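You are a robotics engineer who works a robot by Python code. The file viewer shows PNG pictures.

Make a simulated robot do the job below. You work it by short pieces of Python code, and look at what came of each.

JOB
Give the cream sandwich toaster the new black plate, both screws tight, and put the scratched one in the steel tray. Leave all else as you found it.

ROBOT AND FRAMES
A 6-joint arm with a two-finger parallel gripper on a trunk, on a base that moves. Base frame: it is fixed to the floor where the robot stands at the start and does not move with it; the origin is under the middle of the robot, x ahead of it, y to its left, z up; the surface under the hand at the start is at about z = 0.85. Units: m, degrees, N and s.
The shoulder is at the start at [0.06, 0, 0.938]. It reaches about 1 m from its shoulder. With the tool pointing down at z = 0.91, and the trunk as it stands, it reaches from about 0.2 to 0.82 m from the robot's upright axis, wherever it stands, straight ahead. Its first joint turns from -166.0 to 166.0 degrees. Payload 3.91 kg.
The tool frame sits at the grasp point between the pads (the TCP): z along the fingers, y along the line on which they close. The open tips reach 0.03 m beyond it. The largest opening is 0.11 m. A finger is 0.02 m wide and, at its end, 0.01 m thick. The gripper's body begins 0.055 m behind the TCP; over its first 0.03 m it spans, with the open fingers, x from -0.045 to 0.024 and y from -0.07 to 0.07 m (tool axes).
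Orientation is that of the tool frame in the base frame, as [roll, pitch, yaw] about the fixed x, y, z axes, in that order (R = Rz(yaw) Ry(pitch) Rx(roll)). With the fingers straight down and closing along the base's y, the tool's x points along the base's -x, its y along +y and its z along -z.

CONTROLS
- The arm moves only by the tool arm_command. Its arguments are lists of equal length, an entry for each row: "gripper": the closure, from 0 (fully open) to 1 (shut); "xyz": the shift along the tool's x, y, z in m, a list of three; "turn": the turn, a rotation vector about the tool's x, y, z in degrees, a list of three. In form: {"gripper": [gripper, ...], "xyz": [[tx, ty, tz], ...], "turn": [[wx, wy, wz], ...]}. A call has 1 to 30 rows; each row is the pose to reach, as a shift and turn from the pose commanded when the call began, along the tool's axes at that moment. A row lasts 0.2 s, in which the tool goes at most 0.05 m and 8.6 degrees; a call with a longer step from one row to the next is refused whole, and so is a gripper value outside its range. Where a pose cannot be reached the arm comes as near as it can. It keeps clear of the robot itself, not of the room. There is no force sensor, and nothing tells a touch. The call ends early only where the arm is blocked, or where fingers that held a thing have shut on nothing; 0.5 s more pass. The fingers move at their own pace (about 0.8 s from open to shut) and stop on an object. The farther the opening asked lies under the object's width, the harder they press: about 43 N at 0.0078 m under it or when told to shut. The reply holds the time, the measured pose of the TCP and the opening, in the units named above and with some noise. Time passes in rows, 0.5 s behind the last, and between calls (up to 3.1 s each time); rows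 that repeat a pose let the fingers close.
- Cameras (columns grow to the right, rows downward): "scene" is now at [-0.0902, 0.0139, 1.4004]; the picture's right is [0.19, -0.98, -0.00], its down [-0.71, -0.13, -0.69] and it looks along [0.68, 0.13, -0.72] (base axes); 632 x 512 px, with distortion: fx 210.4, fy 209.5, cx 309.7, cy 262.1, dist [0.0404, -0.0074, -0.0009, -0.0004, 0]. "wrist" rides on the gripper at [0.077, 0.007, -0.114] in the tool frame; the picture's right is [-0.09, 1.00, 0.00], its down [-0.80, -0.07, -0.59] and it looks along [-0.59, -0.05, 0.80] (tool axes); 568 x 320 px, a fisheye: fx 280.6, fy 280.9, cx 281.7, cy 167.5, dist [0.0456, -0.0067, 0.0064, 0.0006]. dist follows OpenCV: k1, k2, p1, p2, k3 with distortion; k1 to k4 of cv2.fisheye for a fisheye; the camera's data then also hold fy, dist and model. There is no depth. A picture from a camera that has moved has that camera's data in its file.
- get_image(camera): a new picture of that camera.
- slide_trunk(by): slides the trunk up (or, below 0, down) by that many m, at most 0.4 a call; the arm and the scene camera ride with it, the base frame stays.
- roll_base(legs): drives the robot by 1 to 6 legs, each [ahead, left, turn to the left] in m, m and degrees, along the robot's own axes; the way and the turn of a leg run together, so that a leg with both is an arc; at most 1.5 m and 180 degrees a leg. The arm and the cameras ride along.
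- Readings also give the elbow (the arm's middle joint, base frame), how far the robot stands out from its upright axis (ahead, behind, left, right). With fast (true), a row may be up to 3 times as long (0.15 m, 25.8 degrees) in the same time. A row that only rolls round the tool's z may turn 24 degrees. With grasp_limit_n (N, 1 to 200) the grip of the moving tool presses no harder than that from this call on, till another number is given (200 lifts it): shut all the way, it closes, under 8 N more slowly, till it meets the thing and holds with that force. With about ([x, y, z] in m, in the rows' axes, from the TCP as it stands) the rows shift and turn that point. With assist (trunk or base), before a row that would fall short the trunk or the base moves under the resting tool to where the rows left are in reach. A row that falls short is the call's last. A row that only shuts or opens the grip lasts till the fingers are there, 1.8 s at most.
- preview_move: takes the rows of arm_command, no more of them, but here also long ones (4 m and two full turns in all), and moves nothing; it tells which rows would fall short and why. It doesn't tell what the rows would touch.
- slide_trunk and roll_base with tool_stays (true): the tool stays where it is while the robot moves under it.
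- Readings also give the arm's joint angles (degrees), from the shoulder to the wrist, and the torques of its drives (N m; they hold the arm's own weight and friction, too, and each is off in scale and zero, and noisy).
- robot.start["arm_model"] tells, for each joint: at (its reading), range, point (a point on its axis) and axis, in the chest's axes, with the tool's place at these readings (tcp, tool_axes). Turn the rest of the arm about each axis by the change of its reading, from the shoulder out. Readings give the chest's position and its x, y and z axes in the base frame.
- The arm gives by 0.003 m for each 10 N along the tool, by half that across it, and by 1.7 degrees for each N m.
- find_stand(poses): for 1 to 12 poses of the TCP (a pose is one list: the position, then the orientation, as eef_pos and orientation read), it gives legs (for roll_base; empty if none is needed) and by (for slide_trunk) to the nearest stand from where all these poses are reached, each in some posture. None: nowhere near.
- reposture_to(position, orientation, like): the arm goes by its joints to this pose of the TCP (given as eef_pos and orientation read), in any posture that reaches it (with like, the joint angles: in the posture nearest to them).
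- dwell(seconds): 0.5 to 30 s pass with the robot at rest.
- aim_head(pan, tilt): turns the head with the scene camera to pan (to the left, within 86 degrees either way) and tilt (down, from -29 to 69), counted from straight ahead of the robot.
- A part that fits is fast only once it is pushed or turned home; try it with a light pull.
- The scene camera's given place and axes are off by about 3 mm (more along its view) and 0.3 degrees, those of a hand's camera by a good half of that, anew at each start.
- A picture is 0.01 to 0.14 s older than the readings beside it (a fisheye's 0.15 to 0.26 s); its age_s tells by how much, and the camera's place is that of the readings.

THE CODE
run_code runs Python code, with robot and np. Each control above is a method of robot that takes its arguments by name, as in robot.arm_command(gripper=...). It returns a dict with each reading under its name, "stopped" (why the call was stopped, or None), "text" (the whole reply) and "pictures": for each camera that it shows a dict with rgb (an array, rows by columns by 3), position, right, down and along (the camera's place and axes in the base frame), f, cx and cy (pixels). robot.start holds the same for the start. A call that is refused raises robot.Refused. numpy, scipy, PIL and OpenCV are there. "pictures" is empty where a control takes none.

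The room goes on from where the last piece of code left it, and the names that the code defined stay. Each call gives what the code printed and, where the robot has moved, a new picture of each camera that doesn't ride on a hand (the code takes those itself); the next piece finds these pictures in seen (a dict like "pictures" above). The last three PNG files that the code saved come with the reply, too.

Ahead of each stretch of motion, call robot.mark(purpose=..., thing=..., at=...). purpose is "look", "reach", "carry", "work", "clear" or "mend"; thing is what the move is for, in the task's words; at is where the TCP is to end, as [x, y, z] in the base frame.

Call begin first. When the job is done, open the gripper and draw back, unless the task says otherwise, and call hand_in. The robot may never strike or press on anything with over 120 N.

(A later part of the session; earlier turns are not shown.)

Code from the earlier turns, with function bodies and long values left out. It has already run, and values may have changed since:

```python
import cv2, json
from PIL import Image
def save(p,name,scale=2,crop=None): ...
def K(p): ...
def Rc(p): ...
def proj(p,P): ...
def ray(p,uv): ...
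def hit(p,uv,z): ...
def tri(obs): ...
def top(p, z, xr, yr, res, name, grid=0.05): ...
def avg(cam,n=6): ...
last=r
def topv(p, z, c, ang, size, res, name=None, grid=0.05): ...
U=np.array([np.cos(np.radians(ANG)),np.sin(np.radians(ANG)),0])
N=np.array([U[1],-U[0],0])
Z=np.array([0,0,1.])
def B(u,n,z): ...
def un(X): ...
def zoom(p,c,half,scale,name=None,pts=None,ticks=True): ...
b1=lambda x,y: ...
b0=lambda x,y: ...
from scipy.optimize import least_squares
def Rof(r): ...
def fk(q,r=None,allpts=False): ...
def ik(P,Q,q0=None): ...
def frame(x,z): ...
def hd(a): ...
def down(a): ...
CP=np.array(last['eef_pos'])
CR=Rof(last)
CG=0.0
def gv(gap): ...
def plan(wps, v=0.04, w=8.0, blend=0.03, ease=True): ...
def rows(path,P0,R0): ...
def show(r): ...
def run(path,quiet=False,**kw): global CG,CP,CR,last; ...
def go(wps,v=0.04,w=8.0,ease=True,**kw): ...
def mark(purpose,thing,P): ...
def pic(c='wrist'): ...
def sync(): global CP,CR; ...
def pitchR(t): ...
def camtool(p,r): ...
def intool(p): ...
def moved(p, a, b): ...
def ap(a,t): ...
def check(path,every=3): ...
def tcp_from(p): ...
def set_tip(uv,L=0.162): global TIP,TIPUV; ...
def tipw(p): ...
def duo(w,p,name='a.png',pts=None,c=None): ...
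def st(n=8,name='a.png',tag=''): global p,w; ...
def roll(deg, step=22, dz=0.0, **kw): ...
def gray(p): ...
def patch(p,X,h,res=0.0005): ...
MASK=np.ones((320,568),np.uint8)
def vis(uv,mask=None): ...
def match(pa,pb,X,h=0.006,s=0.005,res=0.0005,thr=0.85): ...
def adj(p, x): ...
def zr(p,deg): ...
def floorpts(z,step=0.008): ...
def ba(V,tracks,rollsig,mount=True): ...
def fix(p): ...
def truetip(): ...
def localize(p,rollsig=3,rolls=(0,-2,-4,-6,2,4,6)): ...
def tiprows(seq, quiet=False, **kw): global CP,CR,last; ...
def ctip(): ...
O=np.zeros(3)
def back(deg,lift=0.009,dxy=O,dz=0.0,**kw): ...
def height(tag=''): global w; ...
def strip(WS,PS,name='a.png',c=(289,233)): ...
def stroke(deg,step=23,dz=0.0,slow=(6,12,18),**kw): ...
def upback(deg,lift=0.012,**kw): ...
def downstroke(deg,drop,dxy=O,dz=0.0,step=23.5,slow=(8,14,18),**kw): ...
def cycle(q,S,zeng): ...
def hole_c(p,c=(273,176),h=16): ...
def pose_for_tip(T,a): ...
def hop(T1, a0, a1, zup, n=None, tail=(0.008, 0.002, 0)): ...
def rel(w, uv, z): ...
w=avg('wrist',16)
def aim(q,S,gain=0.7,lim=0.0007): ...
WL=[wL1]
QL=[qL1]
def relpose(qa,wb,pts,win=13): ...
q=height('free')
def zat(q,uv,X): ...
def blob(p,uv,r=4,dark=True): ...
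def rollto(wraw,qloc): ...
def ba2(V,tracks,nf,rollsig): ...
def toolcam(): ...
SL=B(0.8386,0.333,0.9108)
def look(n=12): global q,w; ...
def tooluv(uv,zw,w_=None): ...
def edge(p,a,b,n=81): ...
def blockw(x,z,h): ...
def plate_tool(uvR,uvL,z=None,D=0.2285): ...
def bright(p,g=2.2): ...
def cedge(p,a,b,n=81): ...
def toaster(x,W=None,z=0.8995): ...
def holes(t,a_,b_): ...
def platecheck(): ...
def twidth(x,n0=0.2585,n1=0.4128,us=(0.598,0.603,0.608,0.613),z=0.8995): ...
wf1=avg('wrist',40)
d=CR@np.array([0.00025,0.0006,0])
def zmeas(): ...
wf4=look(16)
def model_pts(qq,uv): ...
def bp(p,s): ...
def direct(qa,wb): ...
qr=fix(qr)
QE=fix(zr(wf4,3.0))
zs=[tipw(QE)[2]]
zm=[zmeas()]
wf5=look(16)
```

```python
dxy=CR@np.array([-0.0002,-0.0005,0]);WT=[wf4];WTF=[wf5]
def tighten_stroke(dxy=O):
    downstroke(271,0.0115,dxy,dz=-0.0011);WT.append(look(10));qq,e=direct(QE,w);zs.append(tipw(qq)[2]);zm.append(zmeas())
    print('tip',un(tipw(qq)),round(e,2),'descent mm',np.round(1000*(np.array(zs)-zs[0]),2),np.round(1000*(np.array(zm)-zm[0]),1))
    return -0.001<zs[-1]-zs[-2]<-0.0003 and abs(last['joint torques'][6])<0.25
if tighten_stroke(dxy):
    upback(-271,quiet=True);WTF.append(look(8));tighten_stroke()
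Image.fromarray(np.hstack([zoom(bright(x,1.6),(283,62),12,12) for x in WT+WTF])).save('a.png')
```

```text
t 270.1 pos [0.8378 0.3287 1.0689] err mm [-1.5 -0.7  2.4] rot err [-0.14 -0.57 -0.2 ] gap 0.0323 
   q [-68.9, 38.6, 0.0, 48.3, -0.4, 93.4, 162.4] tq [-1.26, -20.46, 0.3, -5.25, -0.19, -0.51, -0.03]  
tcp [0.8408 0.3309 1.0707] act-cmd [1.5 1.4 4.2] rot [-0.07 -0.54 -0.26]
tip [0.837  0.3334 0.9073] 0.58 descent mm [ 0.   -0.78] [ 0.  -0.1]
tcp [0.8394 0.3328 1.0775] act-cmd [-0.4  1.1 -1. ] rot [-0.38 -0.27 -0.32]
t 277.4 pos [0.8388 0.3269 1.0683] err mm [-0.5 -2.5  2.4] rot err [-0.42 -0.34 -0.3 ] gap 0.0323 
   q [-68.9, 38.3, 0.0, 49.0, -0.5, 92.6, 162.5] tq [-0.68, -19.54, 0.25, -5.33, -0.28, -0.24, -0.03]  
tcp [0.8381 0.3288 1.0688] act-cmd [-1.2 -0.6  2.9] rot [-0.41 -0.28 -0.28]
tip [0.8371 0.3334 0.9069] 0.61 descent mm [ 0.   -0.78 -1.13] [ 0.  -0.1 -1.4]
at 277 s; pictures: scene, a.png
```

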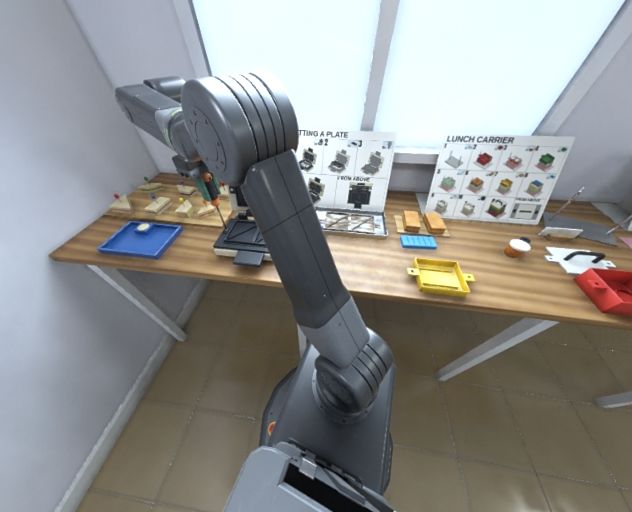

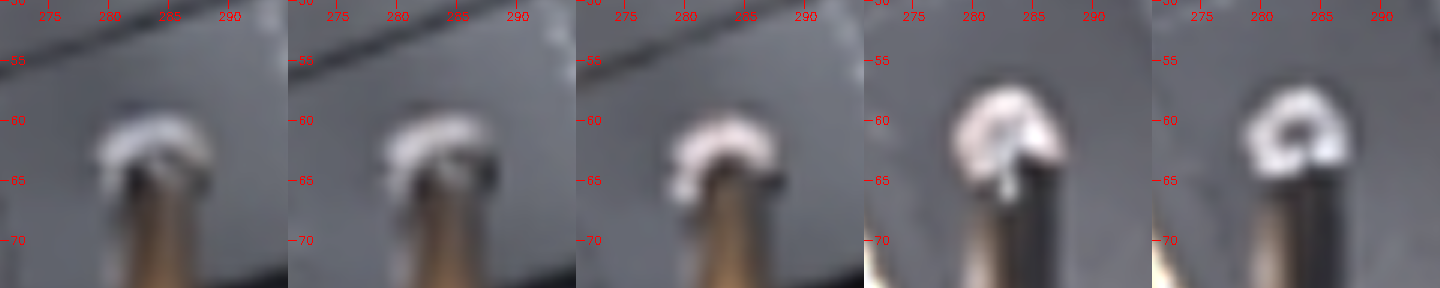

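```python
for k in range(3):
    upback(-271,quiet=True);WTF.append(look(8))
    if not tighten_stroke(): break
Image.fromarray(np.hstack([zoom(bright(x,1.6),(283,62),12,10) for x in WT[3:]+WTF[2:]])).save('a.png')
```

```text
tcp [0.8384 0.3342 1.0785] act-cmd [-1.3  2.5  0.6] rot [ 0.17  0.18 -0.36]
t 284.7 pos [0.839  0.3294 1.0677] err mm [-0.3 -0.   2.4] rot err [-0.27 -0.5  -0.1 ] gap 0.0323 
   q [-69.0, 38.6, 0.0, 48.5, -0.6, 93.1, 162.5] tq [-0.8, -20.6, 0.36, -5.07, -0.11, -0.51, -0.1]  
tcp [0.8411 0.331  1.0676] act-cmd [1.8 1.6 2.3] rot [-0.31 -0.7  -0.29]
tip [0.8372 0.3336 0.9062] 0.57 descent mm [ 0.   -0.78 -1.13 -1.87] [ 0.  -0.1 -1.4 -1.7]
tcp [0.839  0.3344 1.0772] act-cmd [-0.7  2.7 -0.1] rot [ 0.15 -0.14 -0.06]
t 292.0 pos [0.8383 0.3294 1.0675] err mm [-1.   0.   2.8] rot err [-0.35 -0.21  0.2 ] gap 0.0324 
   q [-68.8, 38.4, 0.0, 48.9, -0.3, 92.6, 162.0] tq [-0.99, -20.55, 0.31, -5.21, -0.36, -0.26, 0.0]  
tcp [0.8383 0.3314 1.0684] act-cmd [-1.   2.   3.6] rot [-0.14 -0.26  0.01]
tip [0.8372 0.3336 0.9057] 0.62 descent mm [ 0.   -0.78 -1.13 -1.87 -2.32] [ 0.  -0.1 -1.4 -1.7 -2. ]
tcp [0.8378 0.3346 1.0776] act-cmd [-1.9  2.9  0.9] rot [ 0.28  0.23 -0.12]
t 299.1 pos [0.8394 0.3288 1.0666] err mm [ 0.1 -0.6  2.5] rot err [-0.42 -0.33  0.1 ] gap 0.0324 
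   q [-68.9, 38.4, 0.0, 49.0, -0.5, 92.6, 162.1] tq [-0.46, -20.76, 0.21, -5.11, -0.2, -0.37, -0.04]  
tcp [0.84   0.3309 1.0669] act-cmd [0.7 1.4 2.8] rot [-0.37 -0.33  0.09]
tip [0.8374 0.3337 0.9051] 0.51 descent mm [ 0.   -0.78 -1.13 -1.87 -2.32 -2.93] [ 0.  -0.1 -1.4 -1.7 -2.  -3.1]
at 299 s; pictures: scene, a.png
```

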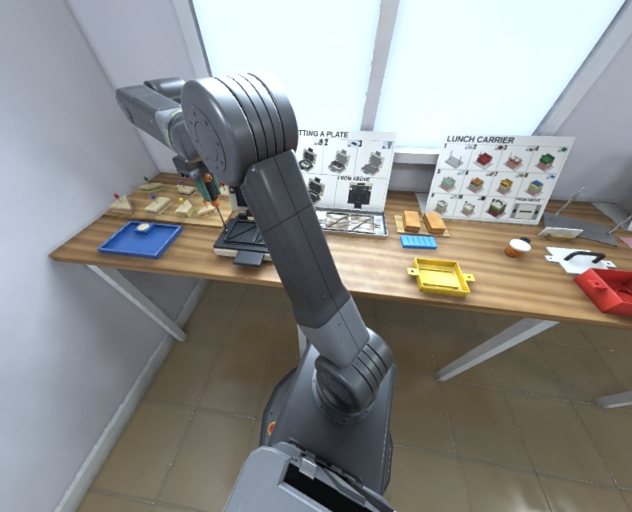

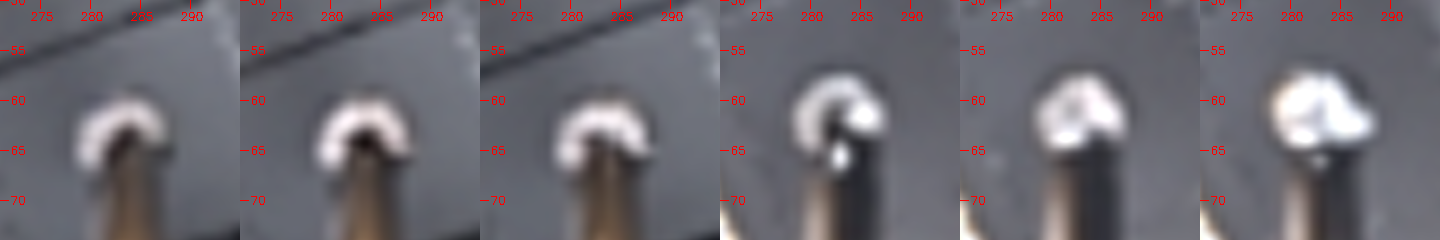

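```python
upback(-271,quiet=True);WTF.append(look(8))
D=-0.0115*Z
tiprows([(D+0.006*Z,0),(D+0.003*Z,0),(D,0),(D-0.0003*Z,8),(D-0.001*Z,22),(D-0.002*Z,40),(D-0.003*Z,54),(D-0.003*Z,60)])
TQ=[]
def steps(step,limit,jmax=163):
    while last['joint angles'][6]+step<=jmax+1:
        tiprows([(-Z*0.0008*step/360,step)],quiet=True)
        tq=last['joint torques'][6]+0.05;TQ.append((last['joint angles'][6],tq))
        print(last['joint angles'][6],'tq',round(tq,2),'z',round(fk(last['joint angles'])[0][2],4),last['joint torques'][1])
        if abs(tq)>limit: return True
    return False
print(steps(14,0.17));look(8);duo(bright(w,1.6),avg('scene',8))
```

```text
tcp [0.8394 0.333  1.0767] act-cmd [-0.3  1.3  0.6] rot [ 0.09 -0.27 -0.33]
t 304.5 pos [0.8363 0.3316 1.0665] err mm [-2.  -0.8  4.9] rot err [-0.43  0.32  0.1 ] gap 0.0324 
   q [-68.5, 38.3, 0.0, 49.1, -0.1, 91.9, -49.2] tq [-0.01, -18.19, 0.3, -3.11, -0.25, 0.33, -0.01]  
-35.5 tq 0.05 z 1.0663 -17.57
-21.1 tq 0.02 z 1.0659 -18.3
-7.1 tq -0.04 z 1.0657 -17.31
6.8 tq 0.02 z 1.0661 -17.47
21.0 tq -0.01 z 1.0661 -17.45
34.9 tq 0.1 z 1.0664 -17.35
48.6 tq 0.17 z 1.0654 -16.26
62.5 tq 0.29 z 1.0652 -16.82
True
tcp [0.8362 0.33   1.0671] act-cmd [-0.6 -0.1  5.7] rot [-0.77 -0.1   0.65]
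at 310 s; pictures: scene, a.png
```

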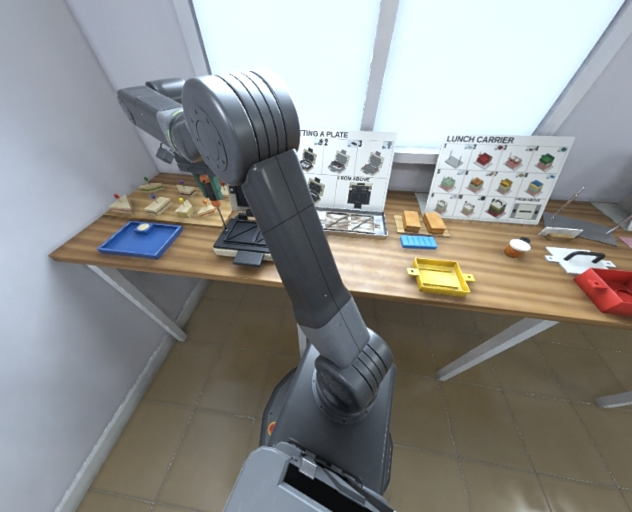

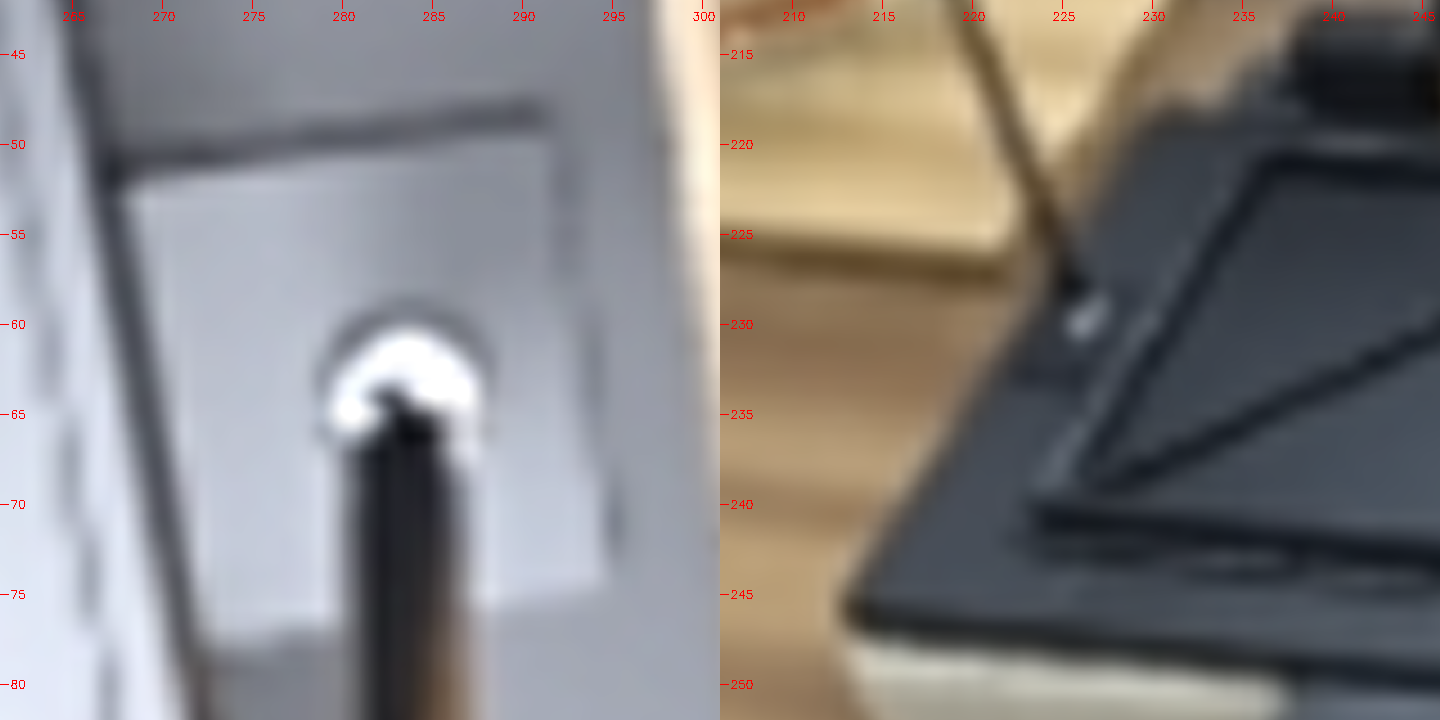

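```python
hh0=w
for k in range(4):
    tiprows([(-Z*0.0003,8)],quiet=True);tq=last['joint torques'][6]+0.05;TQ.append((last['joint angles'][6],tq))
    print(last['joint angles'][6],'tq',round(tq,2),'z',round(fk(last['joint angles'])[0][2],4),last['joint torques'][1])
    if tq>0.48 or tq<0.2: break
look(8);show(last)
Image.fromarray(np.hstack([zoom(bright(x,1.6),(283,130),(45,75),5) for x in(WTF[-1],hh0,w)])).save('a.png')
```

```text
70.4 tq 0.34 z 1.0658 -16.76
78.2 tq 0.34 z 1.0652 -18.47
86.6 tq 0.46 z 1.0655 -15.82
94.4 tq 0.53 z 1.0656 -15.49
tcp [0.8381 0.3291 1.068 ] act-cmd [ 0.6 -0.3  7.8] rot [-0.93 -0.18  0.94]
t 312.2 pos [0.8364 0.3283 1.0669] err mm [-1.1 -1.1  6.7] rot err [-0.87 -0.2   1.  ] gap 0.0324 
   q [-69.0, 38.0, 0.0, 49.9, -0.9, 91.7, 94.4] tq [-1.21, -15.49, 0.27, -3.05, 0.6, 0.15, 0.48]
at 312 s; pictures: scene, a.png
```

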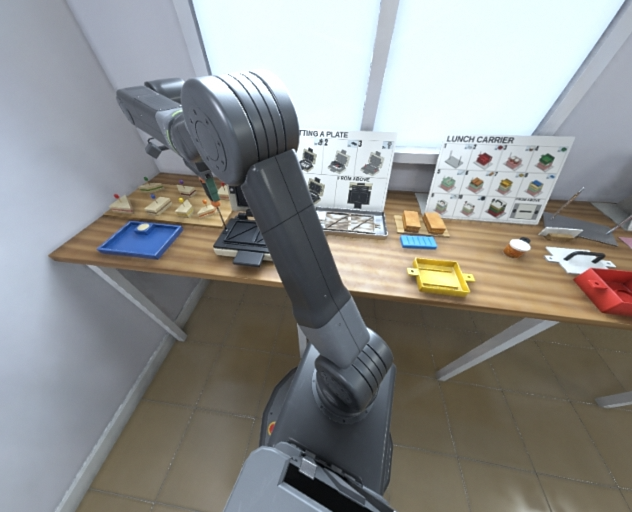

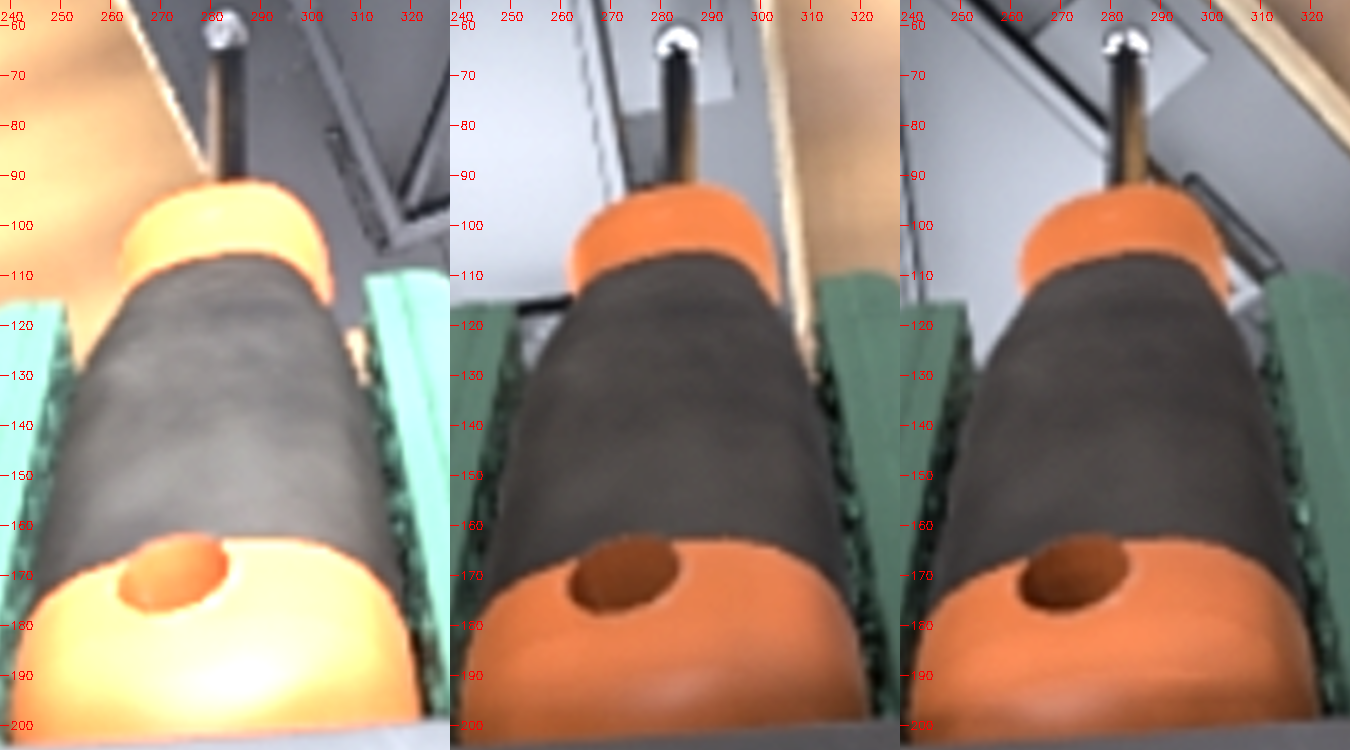

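```python
mark('clear','left screw',CP+0.008*Z)
a_now=np.degrees(np.arctan2(CR[:,0]@U,CR[:,0]@N))%360;print(a_now)
T1=B(0.6100,0.3346,0.9150)
path=[pose_for_tip(ctip()+0.003*Z,a_now+1.5)+(CG,)]+hop(T1,a_now+1.5,381,0.937,tail=(0.008,0.003,0.001,0));check(path,6)
mark('carry','screwdriver to the right screw',path[-1][0])
run(path,fast=True)
wg1=look(24);p=avg('scene',10);duo(bright(w,1.6),p,pts=[TIPUV,TIPUV-[0.1,0.8+0.26*6.3]]);save(w,'b.png')
zoom(bright(w,1.3),proj(q,SL-0.005*Z),14,24,'c.png',pts=proj(q,[SL-0.004*Z]));
```

```text
140.3
0 [-68.6  38.4   0.   49.5   0.1  92.   93.5] 0.0 tip [0.8374 0.3294 0.9012]
6 [-64.2  31.1   0.   55.2   0.1  93.6  19.4] 0.0 tip [0.7701 0.3323 0.937 ]
12 [ -55.3   21.8    0.    68.3    0.1   89.8 -109.1] 0.0 tip [0.6587 0.335  0.937 ]
18 [ -50.9   19.     0.    75.4    0.1   85.6 -163.4] 0.0 tip [0.6117 0.3345 0.916 ]
19 [ -50.9   19.     0.    75.5    0.1   85.5 -163.4] 0.0 tip [0.6117 0.3345 0.915 ]
t 316.5 pos [0.6098 0.3364 1.0776] err mm [-1.9  1.9  0.6] rot err [ 0.24 -0.2   0.1 ] gap 0.0326 
   q [-50.9, 19.1, 0.0, 75.4, 0.0, 85.7, -163.3] tq [0.01, -16.23, 0.3, -7.11, -1.06, -0.14, -0.05]  
tcp [0.6115 0.3371 1.0775] act-cmd [-0.2  2.6  0.5] rot [ 0.28 -0.13 -0.12]
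c.png origin 69 12 scale 24
at 317 s; pictures: scene, a.png, b.png, c.png
```

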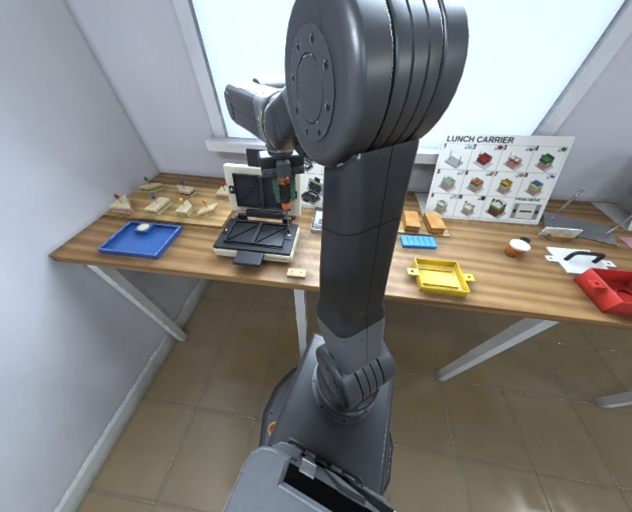

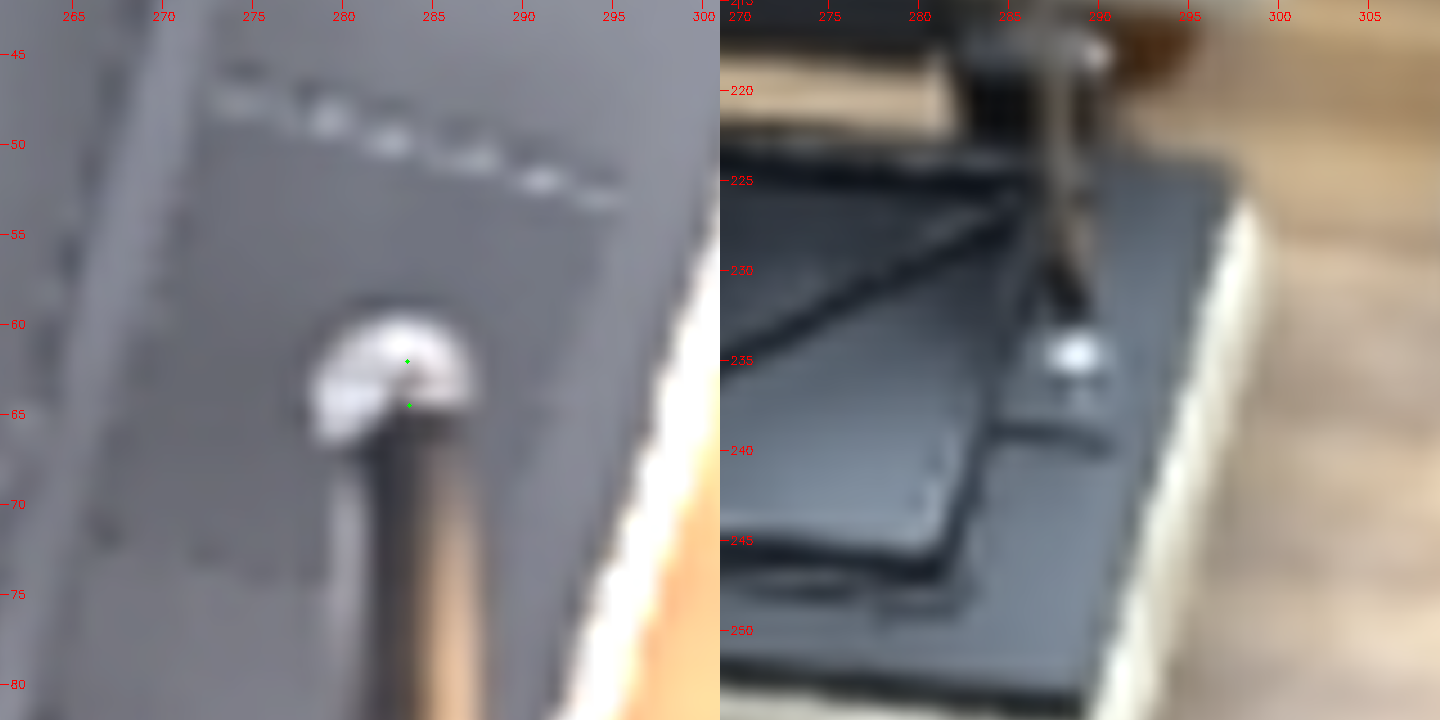

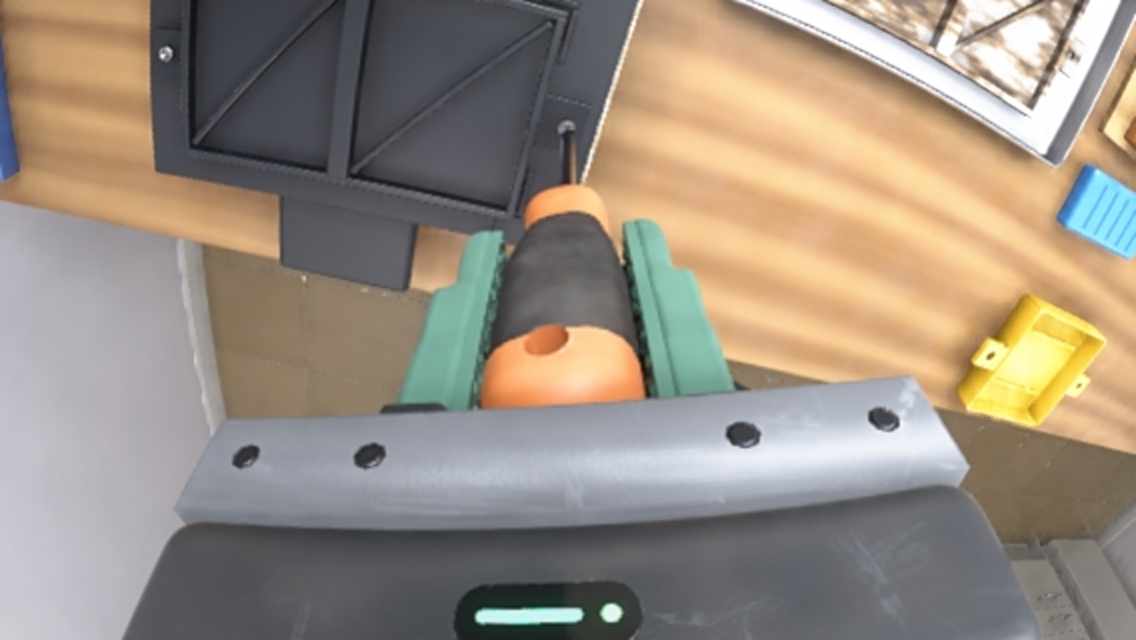

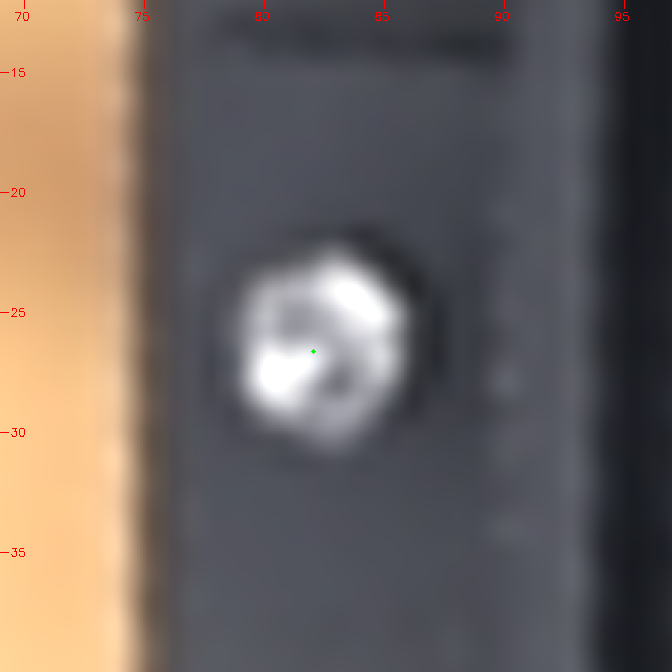

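```python
d=CR@np.array([-0.0012,-0.0007,0])
mark('reach','right screw',CP+d-0.003*Z)
tiprows([(d-0.0015*Z,0),(d-0.0026*Z,0),(d-0.003*Z,0)]);wg2=look(30);p=avg('scene',10);print(un(ctip()),un(tipw(q)))
duo(bright(w,1.5),p,pts=[TIPUV,TIPUV-[0.1,0.8+1.0]])
for x in(wf1,wg2): print([np.round(cedge(x,a_,b_),2) for a_,b_ in(((289,86),(289,98)),((285,101),(285,113)),((292,157),(292,174)),((255,108),(268,108)),((297,100),(310,100)))])
```

```text
t 317.2 pos [0.613  0.334  1.0743] err mm [1.1 0.9 0.3] rot err [ 0.24 -0.2   0.1 ] gap 0.0326 
   q [-51.2, 19.0, 0.0, 75.9, 0.0, 85.3, -163.1] tq [-0.26, -15.86, 0.39, -7.31, -1.03, -0.07, -0.04]  
tcp [0.6117 0.3342 1.077 ] act-cmd [-0.2  1.1  3. ] rot [ 0.21 -0.14 -0.1 ]
[0.6102 0.3332 0.912 ] [0.6096 0.3337 0.915 ]
[array([289.  ,  91.04]), array([285.  , 104.89]), array([292.  , 163.09]), array([262.24, 108.  ]), array([301.2, 100. ])]
[array([289.  ,  91.67]), array([285.  , 105.17]), array([292.  , 162.62]), array([261.9, 108. ]), array([300.47, 100.  ])]
at 317 s; pictures: scene, a.png
```

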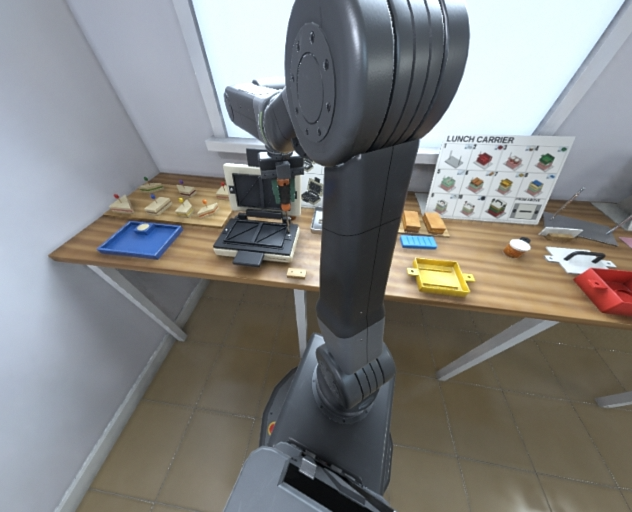

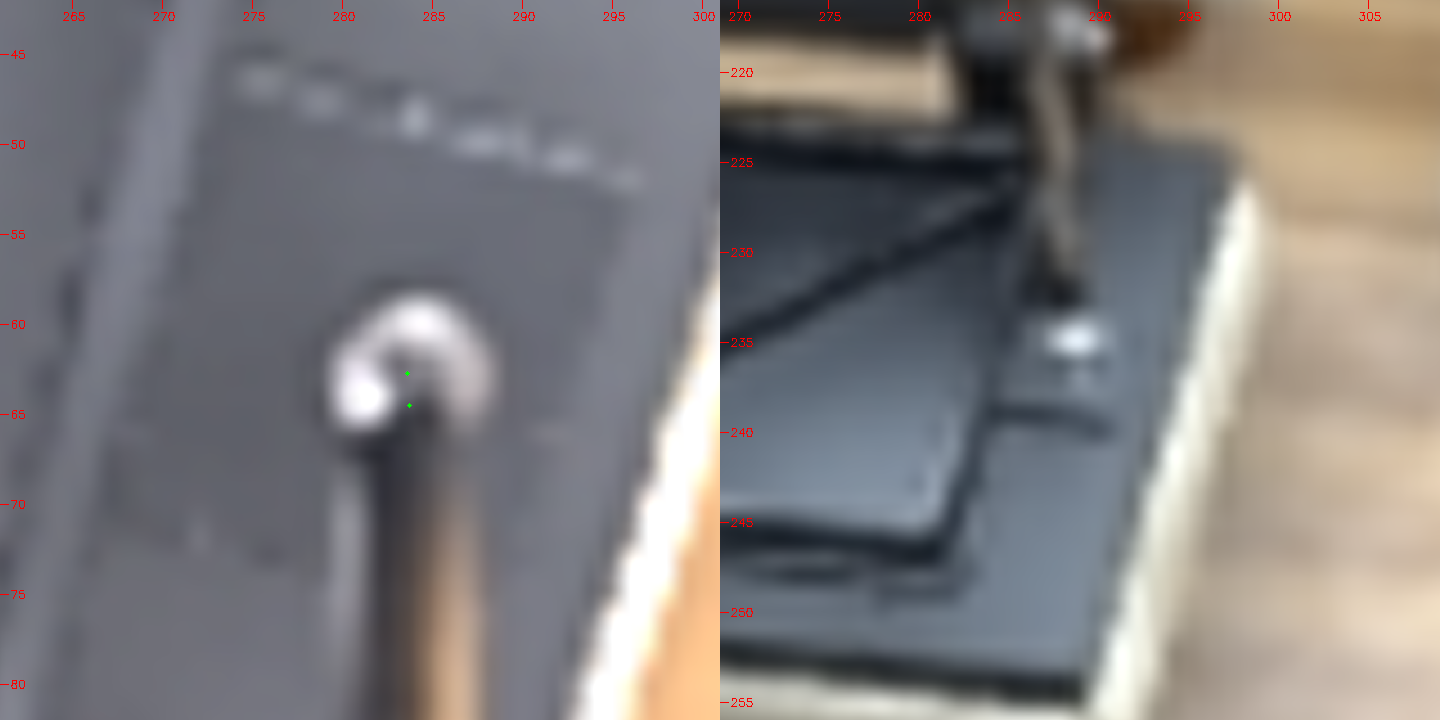

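```python
set_tip((283.8,65.5));TT=truetip();print(TT)
d=CR@np.array([0.0009,0.0,0])
mark('work','right screw',CP+d-0.006*Z)
tiprows([(d-z*Z,0) for z in(0.0012,0.003,0.0047,0.006)]);wg3=look(16);print(un(ctip()),un(tipw(q)),round(zmeas(),4))
duo(bright(w,1.6),avg('scene',8),pts=[TIPUV,TIPUV-[0.1,0.8]])
```

```text
TIP [-0.00130276  0.00206931  0.162     ]
[-0.00155656  0.00160794  0.16200356]
t 318.3 pos [0.6106 0.3333 1.0705] err mm [-1.6 -0.7  2.5] rot err [ 0.37 -0.14  0.1 ] gap 0.0326 
   q [-51.0, 19.3, 0.0, 76.1, 0.1, 84.9, -163.3] tq [0.19, -12.84, 0.21, -5.28, -0.68, -0.31, -0.08]  
tcp [0.6114 0.3369 1.0712] act-cmd [-0.8  3.   3.2] rot [ 0.24 -0.21 -0.07]
[0.6102 0.3331 0.906 ] [0.6088 0.3354 0.9092] 1.071
at 318 s; pictures: scene, a.png
```

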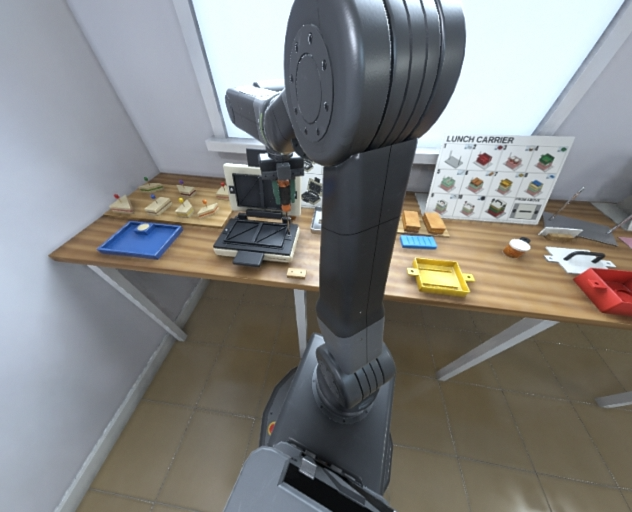

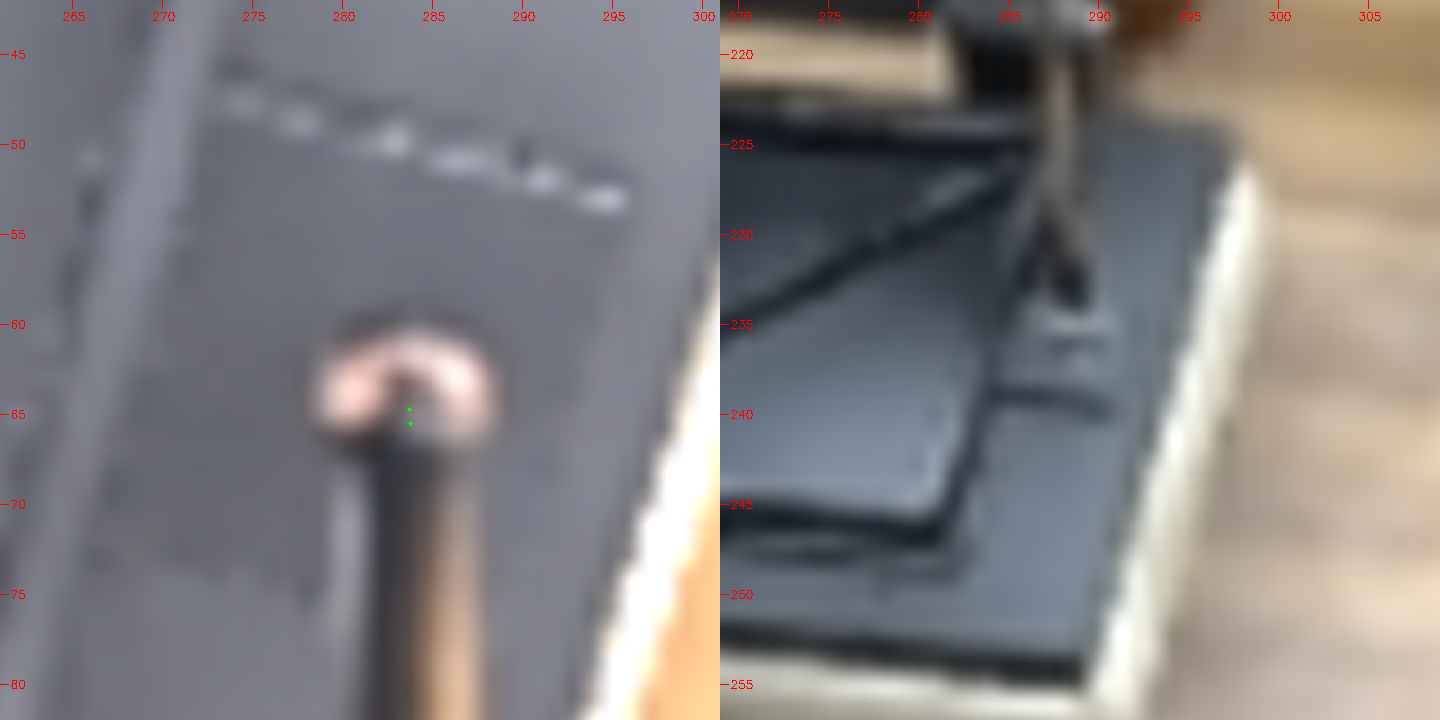

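```python
TT=TT+[0.0007,0,0]
stroke(326,dz=-0.001,slow=(8,10,12,14,14,14,14,18));wg4=look(16);print('z',round(zmeas(),5))
QE=fix(zr(wg4,3.0));zs=[tipw(QE)[2]];zm=[zmeas()];WT=[wg4]
assert abs(last['joint torques'][6])<0.25
upback(-271);wg5=look(16);WTF=[wg5]
Image.fromarray(np.hstack([zoom(bright(wg4,1.6),(283,62),18,18,pts=[TIPUV,TIPUV-[0.1,0.8]]),zoom(bright(wg5,1.6),(283,62),18,18,pts=[TIPUV,TIPUV-[0.1,3.2]])])).save('a.png')
```

```text
t 322.7 pos [0.6119 0.3317 1.069 ] err mm [-0.2 -1.2  2. ] rot err [-0.22 -0.03 -0.  ] gap 0.0326 
   q [-51.3, 18.9, 0.0, 77.0, -0.2, 84.0, 163.1] tq [-0.77, -12.52, 0.26, -4.94, -0.5, -0.16, -0.06]  
tcp [0.6119 0.3347 1.0689] act-cmd [-0.1  1.8  1.9] rot [-0.32 -0.03 -0.11]
z 1.0689
t 326.0 pos [0.6105 0.3363 1.0783] err mm [-0.8  0.9 -0.7] rot err [ 0.25 -0.19 -0.1 ] gap 0.0326 
   q [-50.9, 19.1, 0.0, 75.0, 0.0, 86.1, -108.3] tq [0.08, -15.49, 0.24, -7.53, -0.96, 0.0, -0.01]  
tcp [0.6125 0.3379 1.079 ] act-cmd [1.3 2.6 0. ] rot [ 0.11 -0.13 -0.19]
at 326 s; pictures: scene, a.png
```

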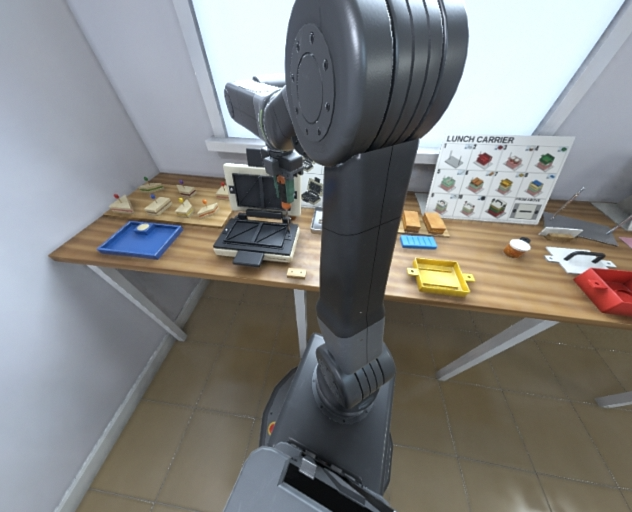

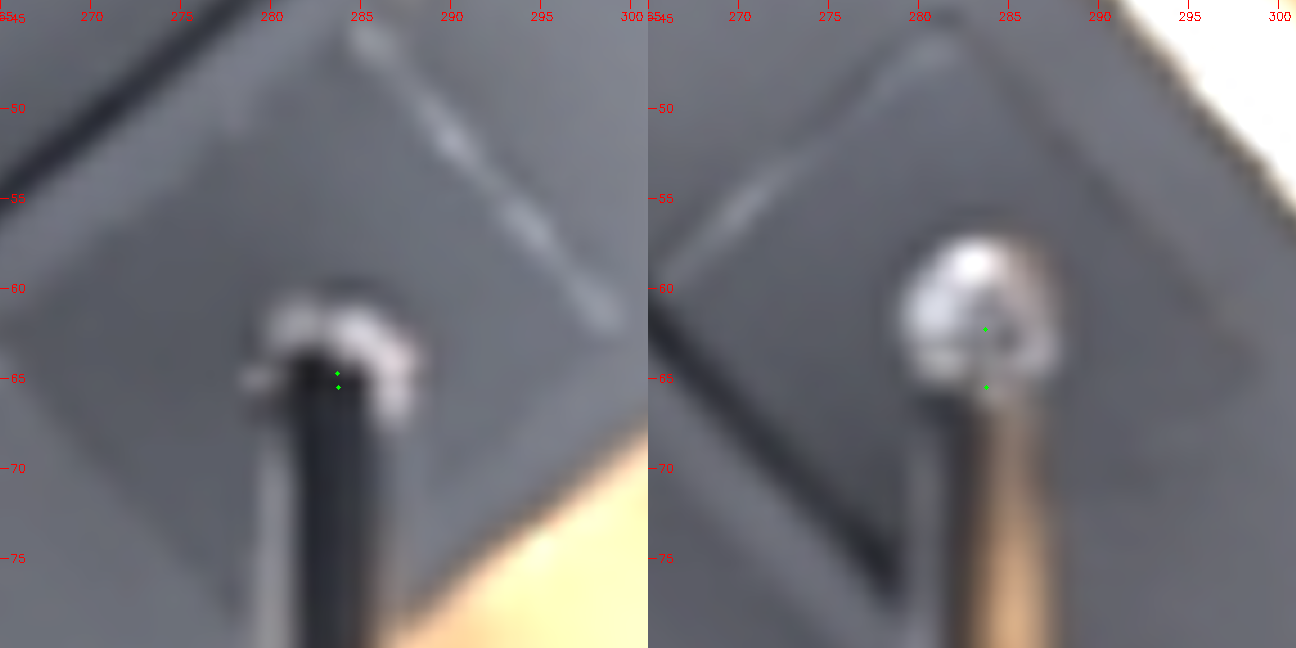

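```python
ok=tighten_stroke(CR@np.array([0.0005,-0.0001,0]))
for k in range(4):
    if not ok: break
    upback(-271,quiet=True);WTF.append(look(8));ok=tighten_stroke()
print(ok)
Image.fromarray(np.vstack([np.hstack([zoom(bright(x,1.6),(283,62),12,10) for x in L_]) for L_ in(WT[1:],WTF)])).save('a.png')
```

```text
t 329.8 pos [0.611  0.3335 1.0691] err mm [-0.8  0.1  2.7] rot err [ 0.28 -0.05  0.2 ] gap 0.0321 
   q [-51.0, 19.2, 0.0, 76.6, 0.1, 84.3, 162.5] tq [0.16, -12.16, 0.19, -5.35, -0.66, -0.11, -0.09]  
tcp [0.6112 0.3353 1.0706] act-cmd [-0.6  1.9  4.2] rot [0.26 0.08 0.16]
tip [0.6097 0.3366 0.9071] 0.55 descent mm [0.   0.24] [0.  0.4]
False
at 330 s; pictures: scene, a.png
```

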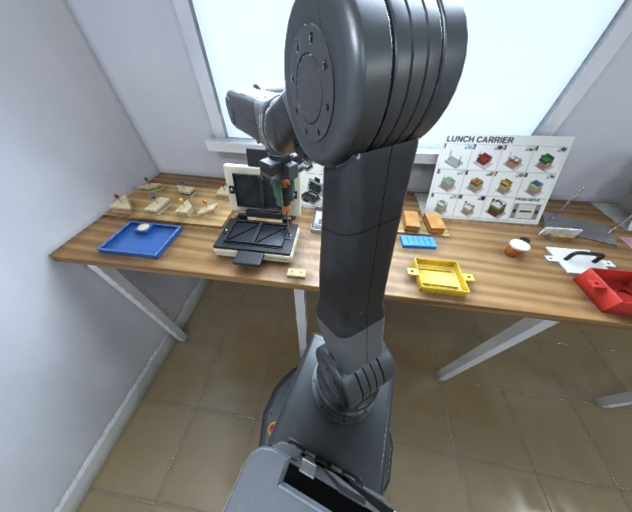

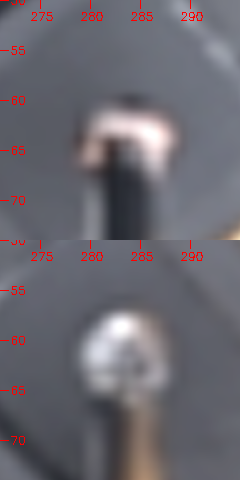

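```python
wg6=avg('wrist',30)
Image.fromarray(np.hstack([zoom(bright(x,1.6),(283,62),20,17,pts=[TIPUV]) for x in(wg4,wg6)])).save('a.png')
Image.fromarray(np.vstack([cv2.resize(x['rgb'],None,fx=2,fy=2) for x in(wg4,wg6)])).save('b.png')
qq,e=direct(QE,wg6);print(un(tipw(QE)),un(tipw(qq)),e)
qq2,e=direct(qq,wg4);print(un(tipw(qq2)),e)
for x in(wg2,wg4,wg6): print([np.round(cedge(x,a_,b_),2) for a_,b_ in(((289,86),(289,98)),((285,101),(285,113)),((292,157),(292,174)))])
pp=avg('scene',30);zoom(bright(pp,1.3),(289,234),10,30,'c.png');
```

```text
[0.6097 0.3362 0.9069] [0.6097 0.3366 0.9071] 0.545092966173933
[0.6097 0.3362 0.9068] 0.5359986643913399
[array([289.  ,  91.67]), array([285.  , 105.17]), array([292.  , 162.62])]
[array([289.  ,  92.54]), array([285.  , 105.15]), array([292.  , 162.75])]
[array([289.  ,  92.66]), array([285.  , 105.23]), array([292.  , 162.77])]
c.png origin 279 224 scale 30
at 330 s; pictures: a.png, b.png, c.png
```

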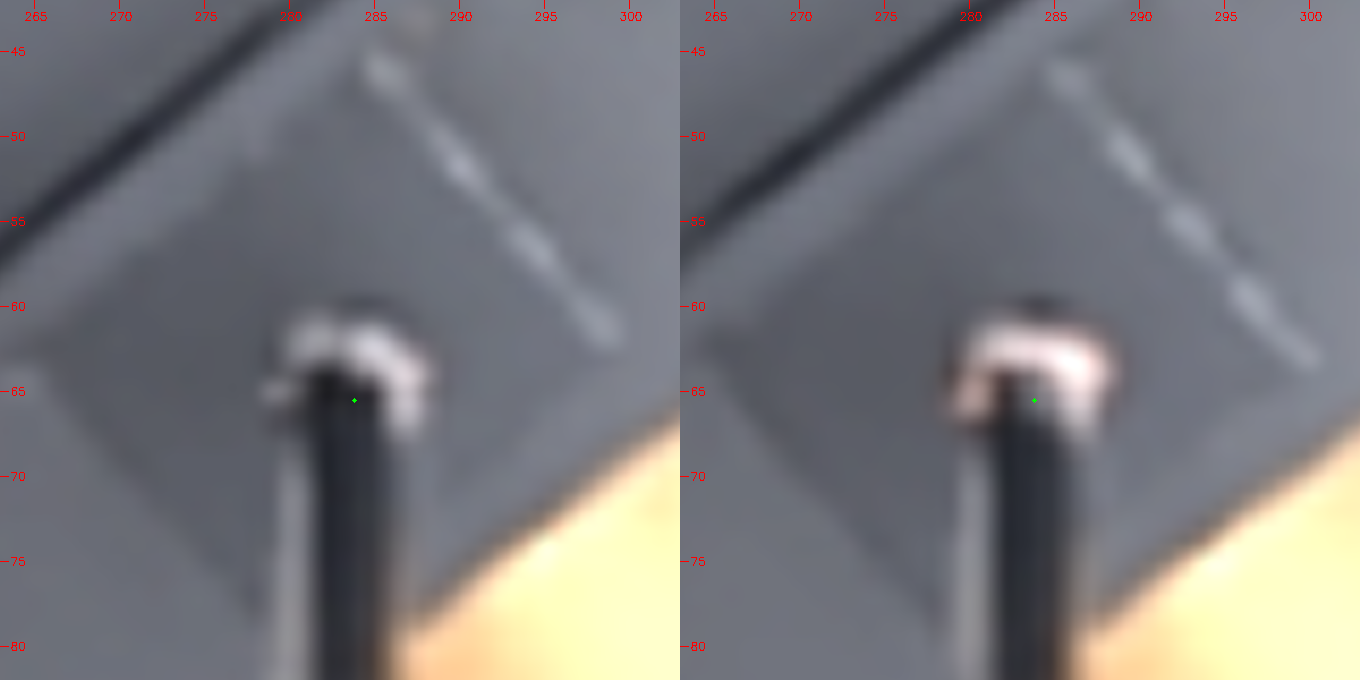

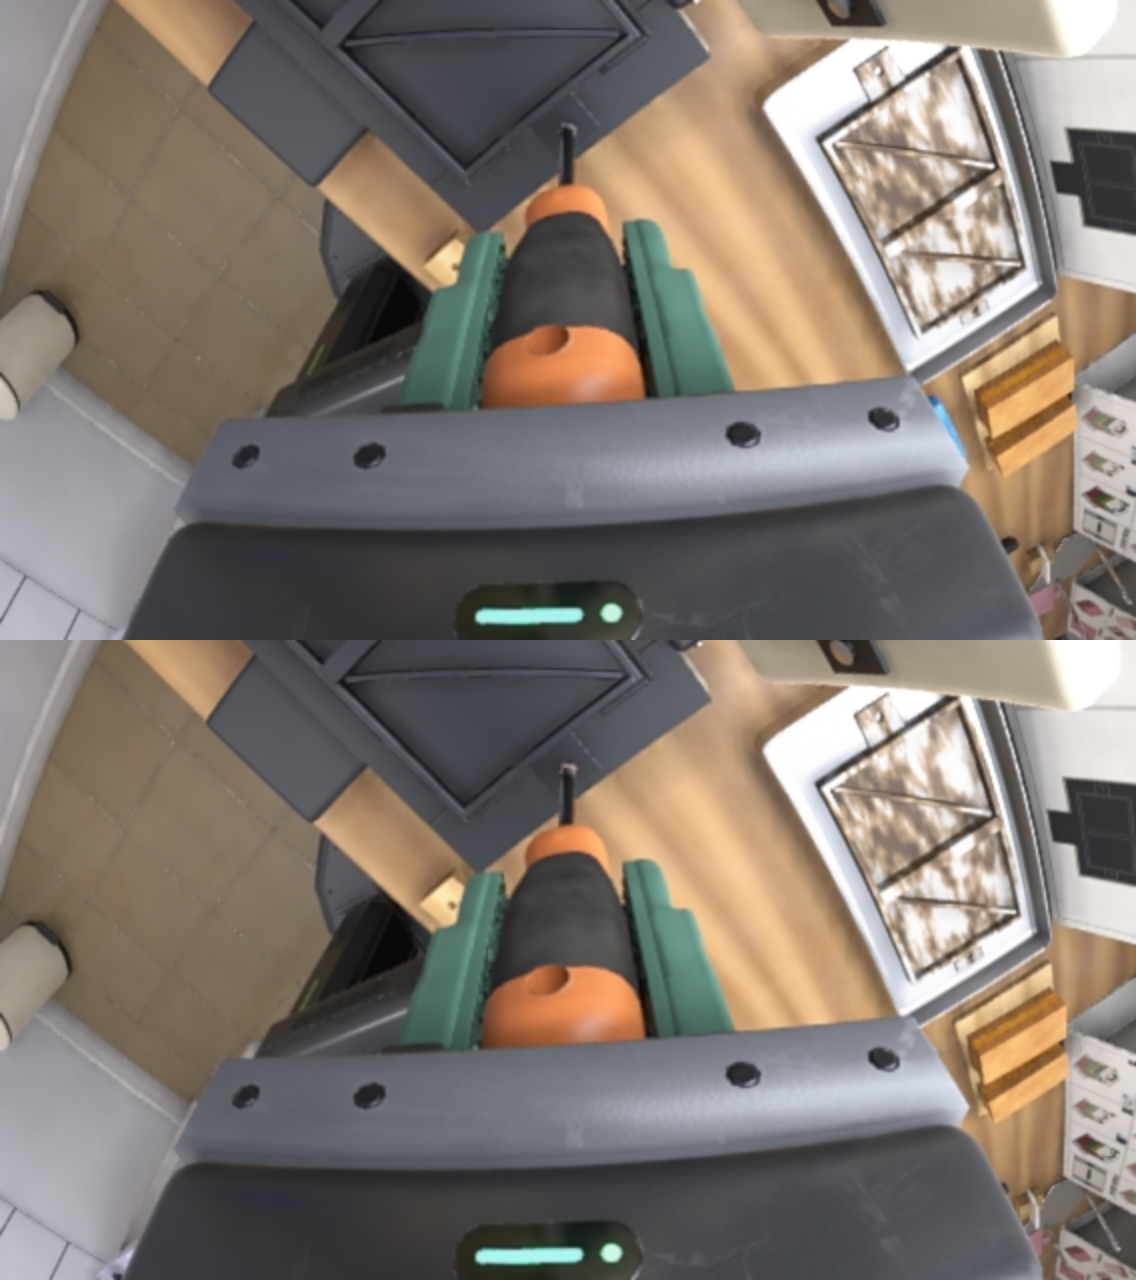

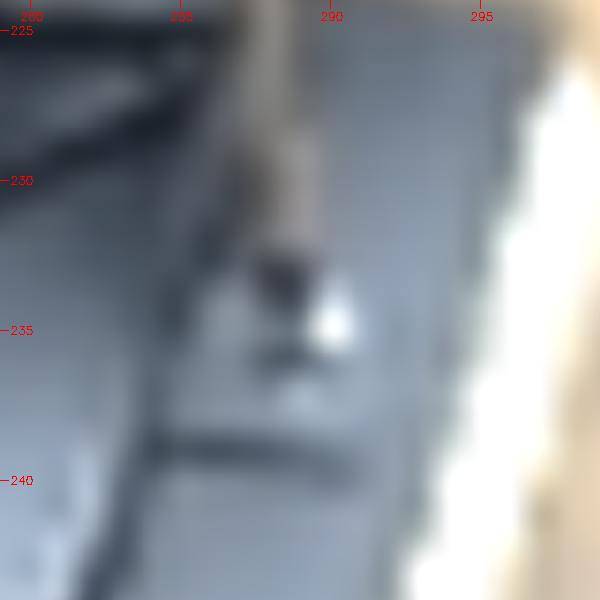

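```python
MASK0=MASK.copy();MASK[:42,355:]=0;MASK[:,525:]=0;MASK[160:,470:]=0;MASK[85:,:215]=0
zs=[tipw(QE)[2],tipw(direct(QE,wg6)[0])[2]];print(np.diff(zs))
upback(-271,quiet=True);WTF.append(look(8));ok=tighten_stroke()
Image.fromarray(np.vstack([np.hstack([zoom(bright(x,1.6),(283,62),12,10) for x in L_]) for L_ in(WT[1:],WTF)])).save('a.png')
```

```text
[-0.00027212]
tcp [0.6109 0.3367 1.0788] act-cmd [-0.1  0.9  0.4] rot [-0.13 -0.18 -0.23]
t 337.1 pos [0.6112 0.3324 1.0681] err mm [-0.6 -1.   2.3] rot err [-0.11 -0.2   0.3 ] gap 0.0321 
   q [-51.3, 19.1, 0.0, 76.9, -0.2, 84.0, 162.8] tq [0.16, -12.15, 0.31, -5.51, -0.46, -0.33, -0.02]  
tcp [0.6132 0.3341 1.0694] act-cmd [1.3 0.7 3.6] rot [-0.12 -0.19  0.1 ]
tip [0.6099 0.3366 0.9062] 0.5 descent mm [ 0.   -0.27 -0.69] [ 0.   0.4 -0.6]
at 337 s; pictures: scene, a.png
```

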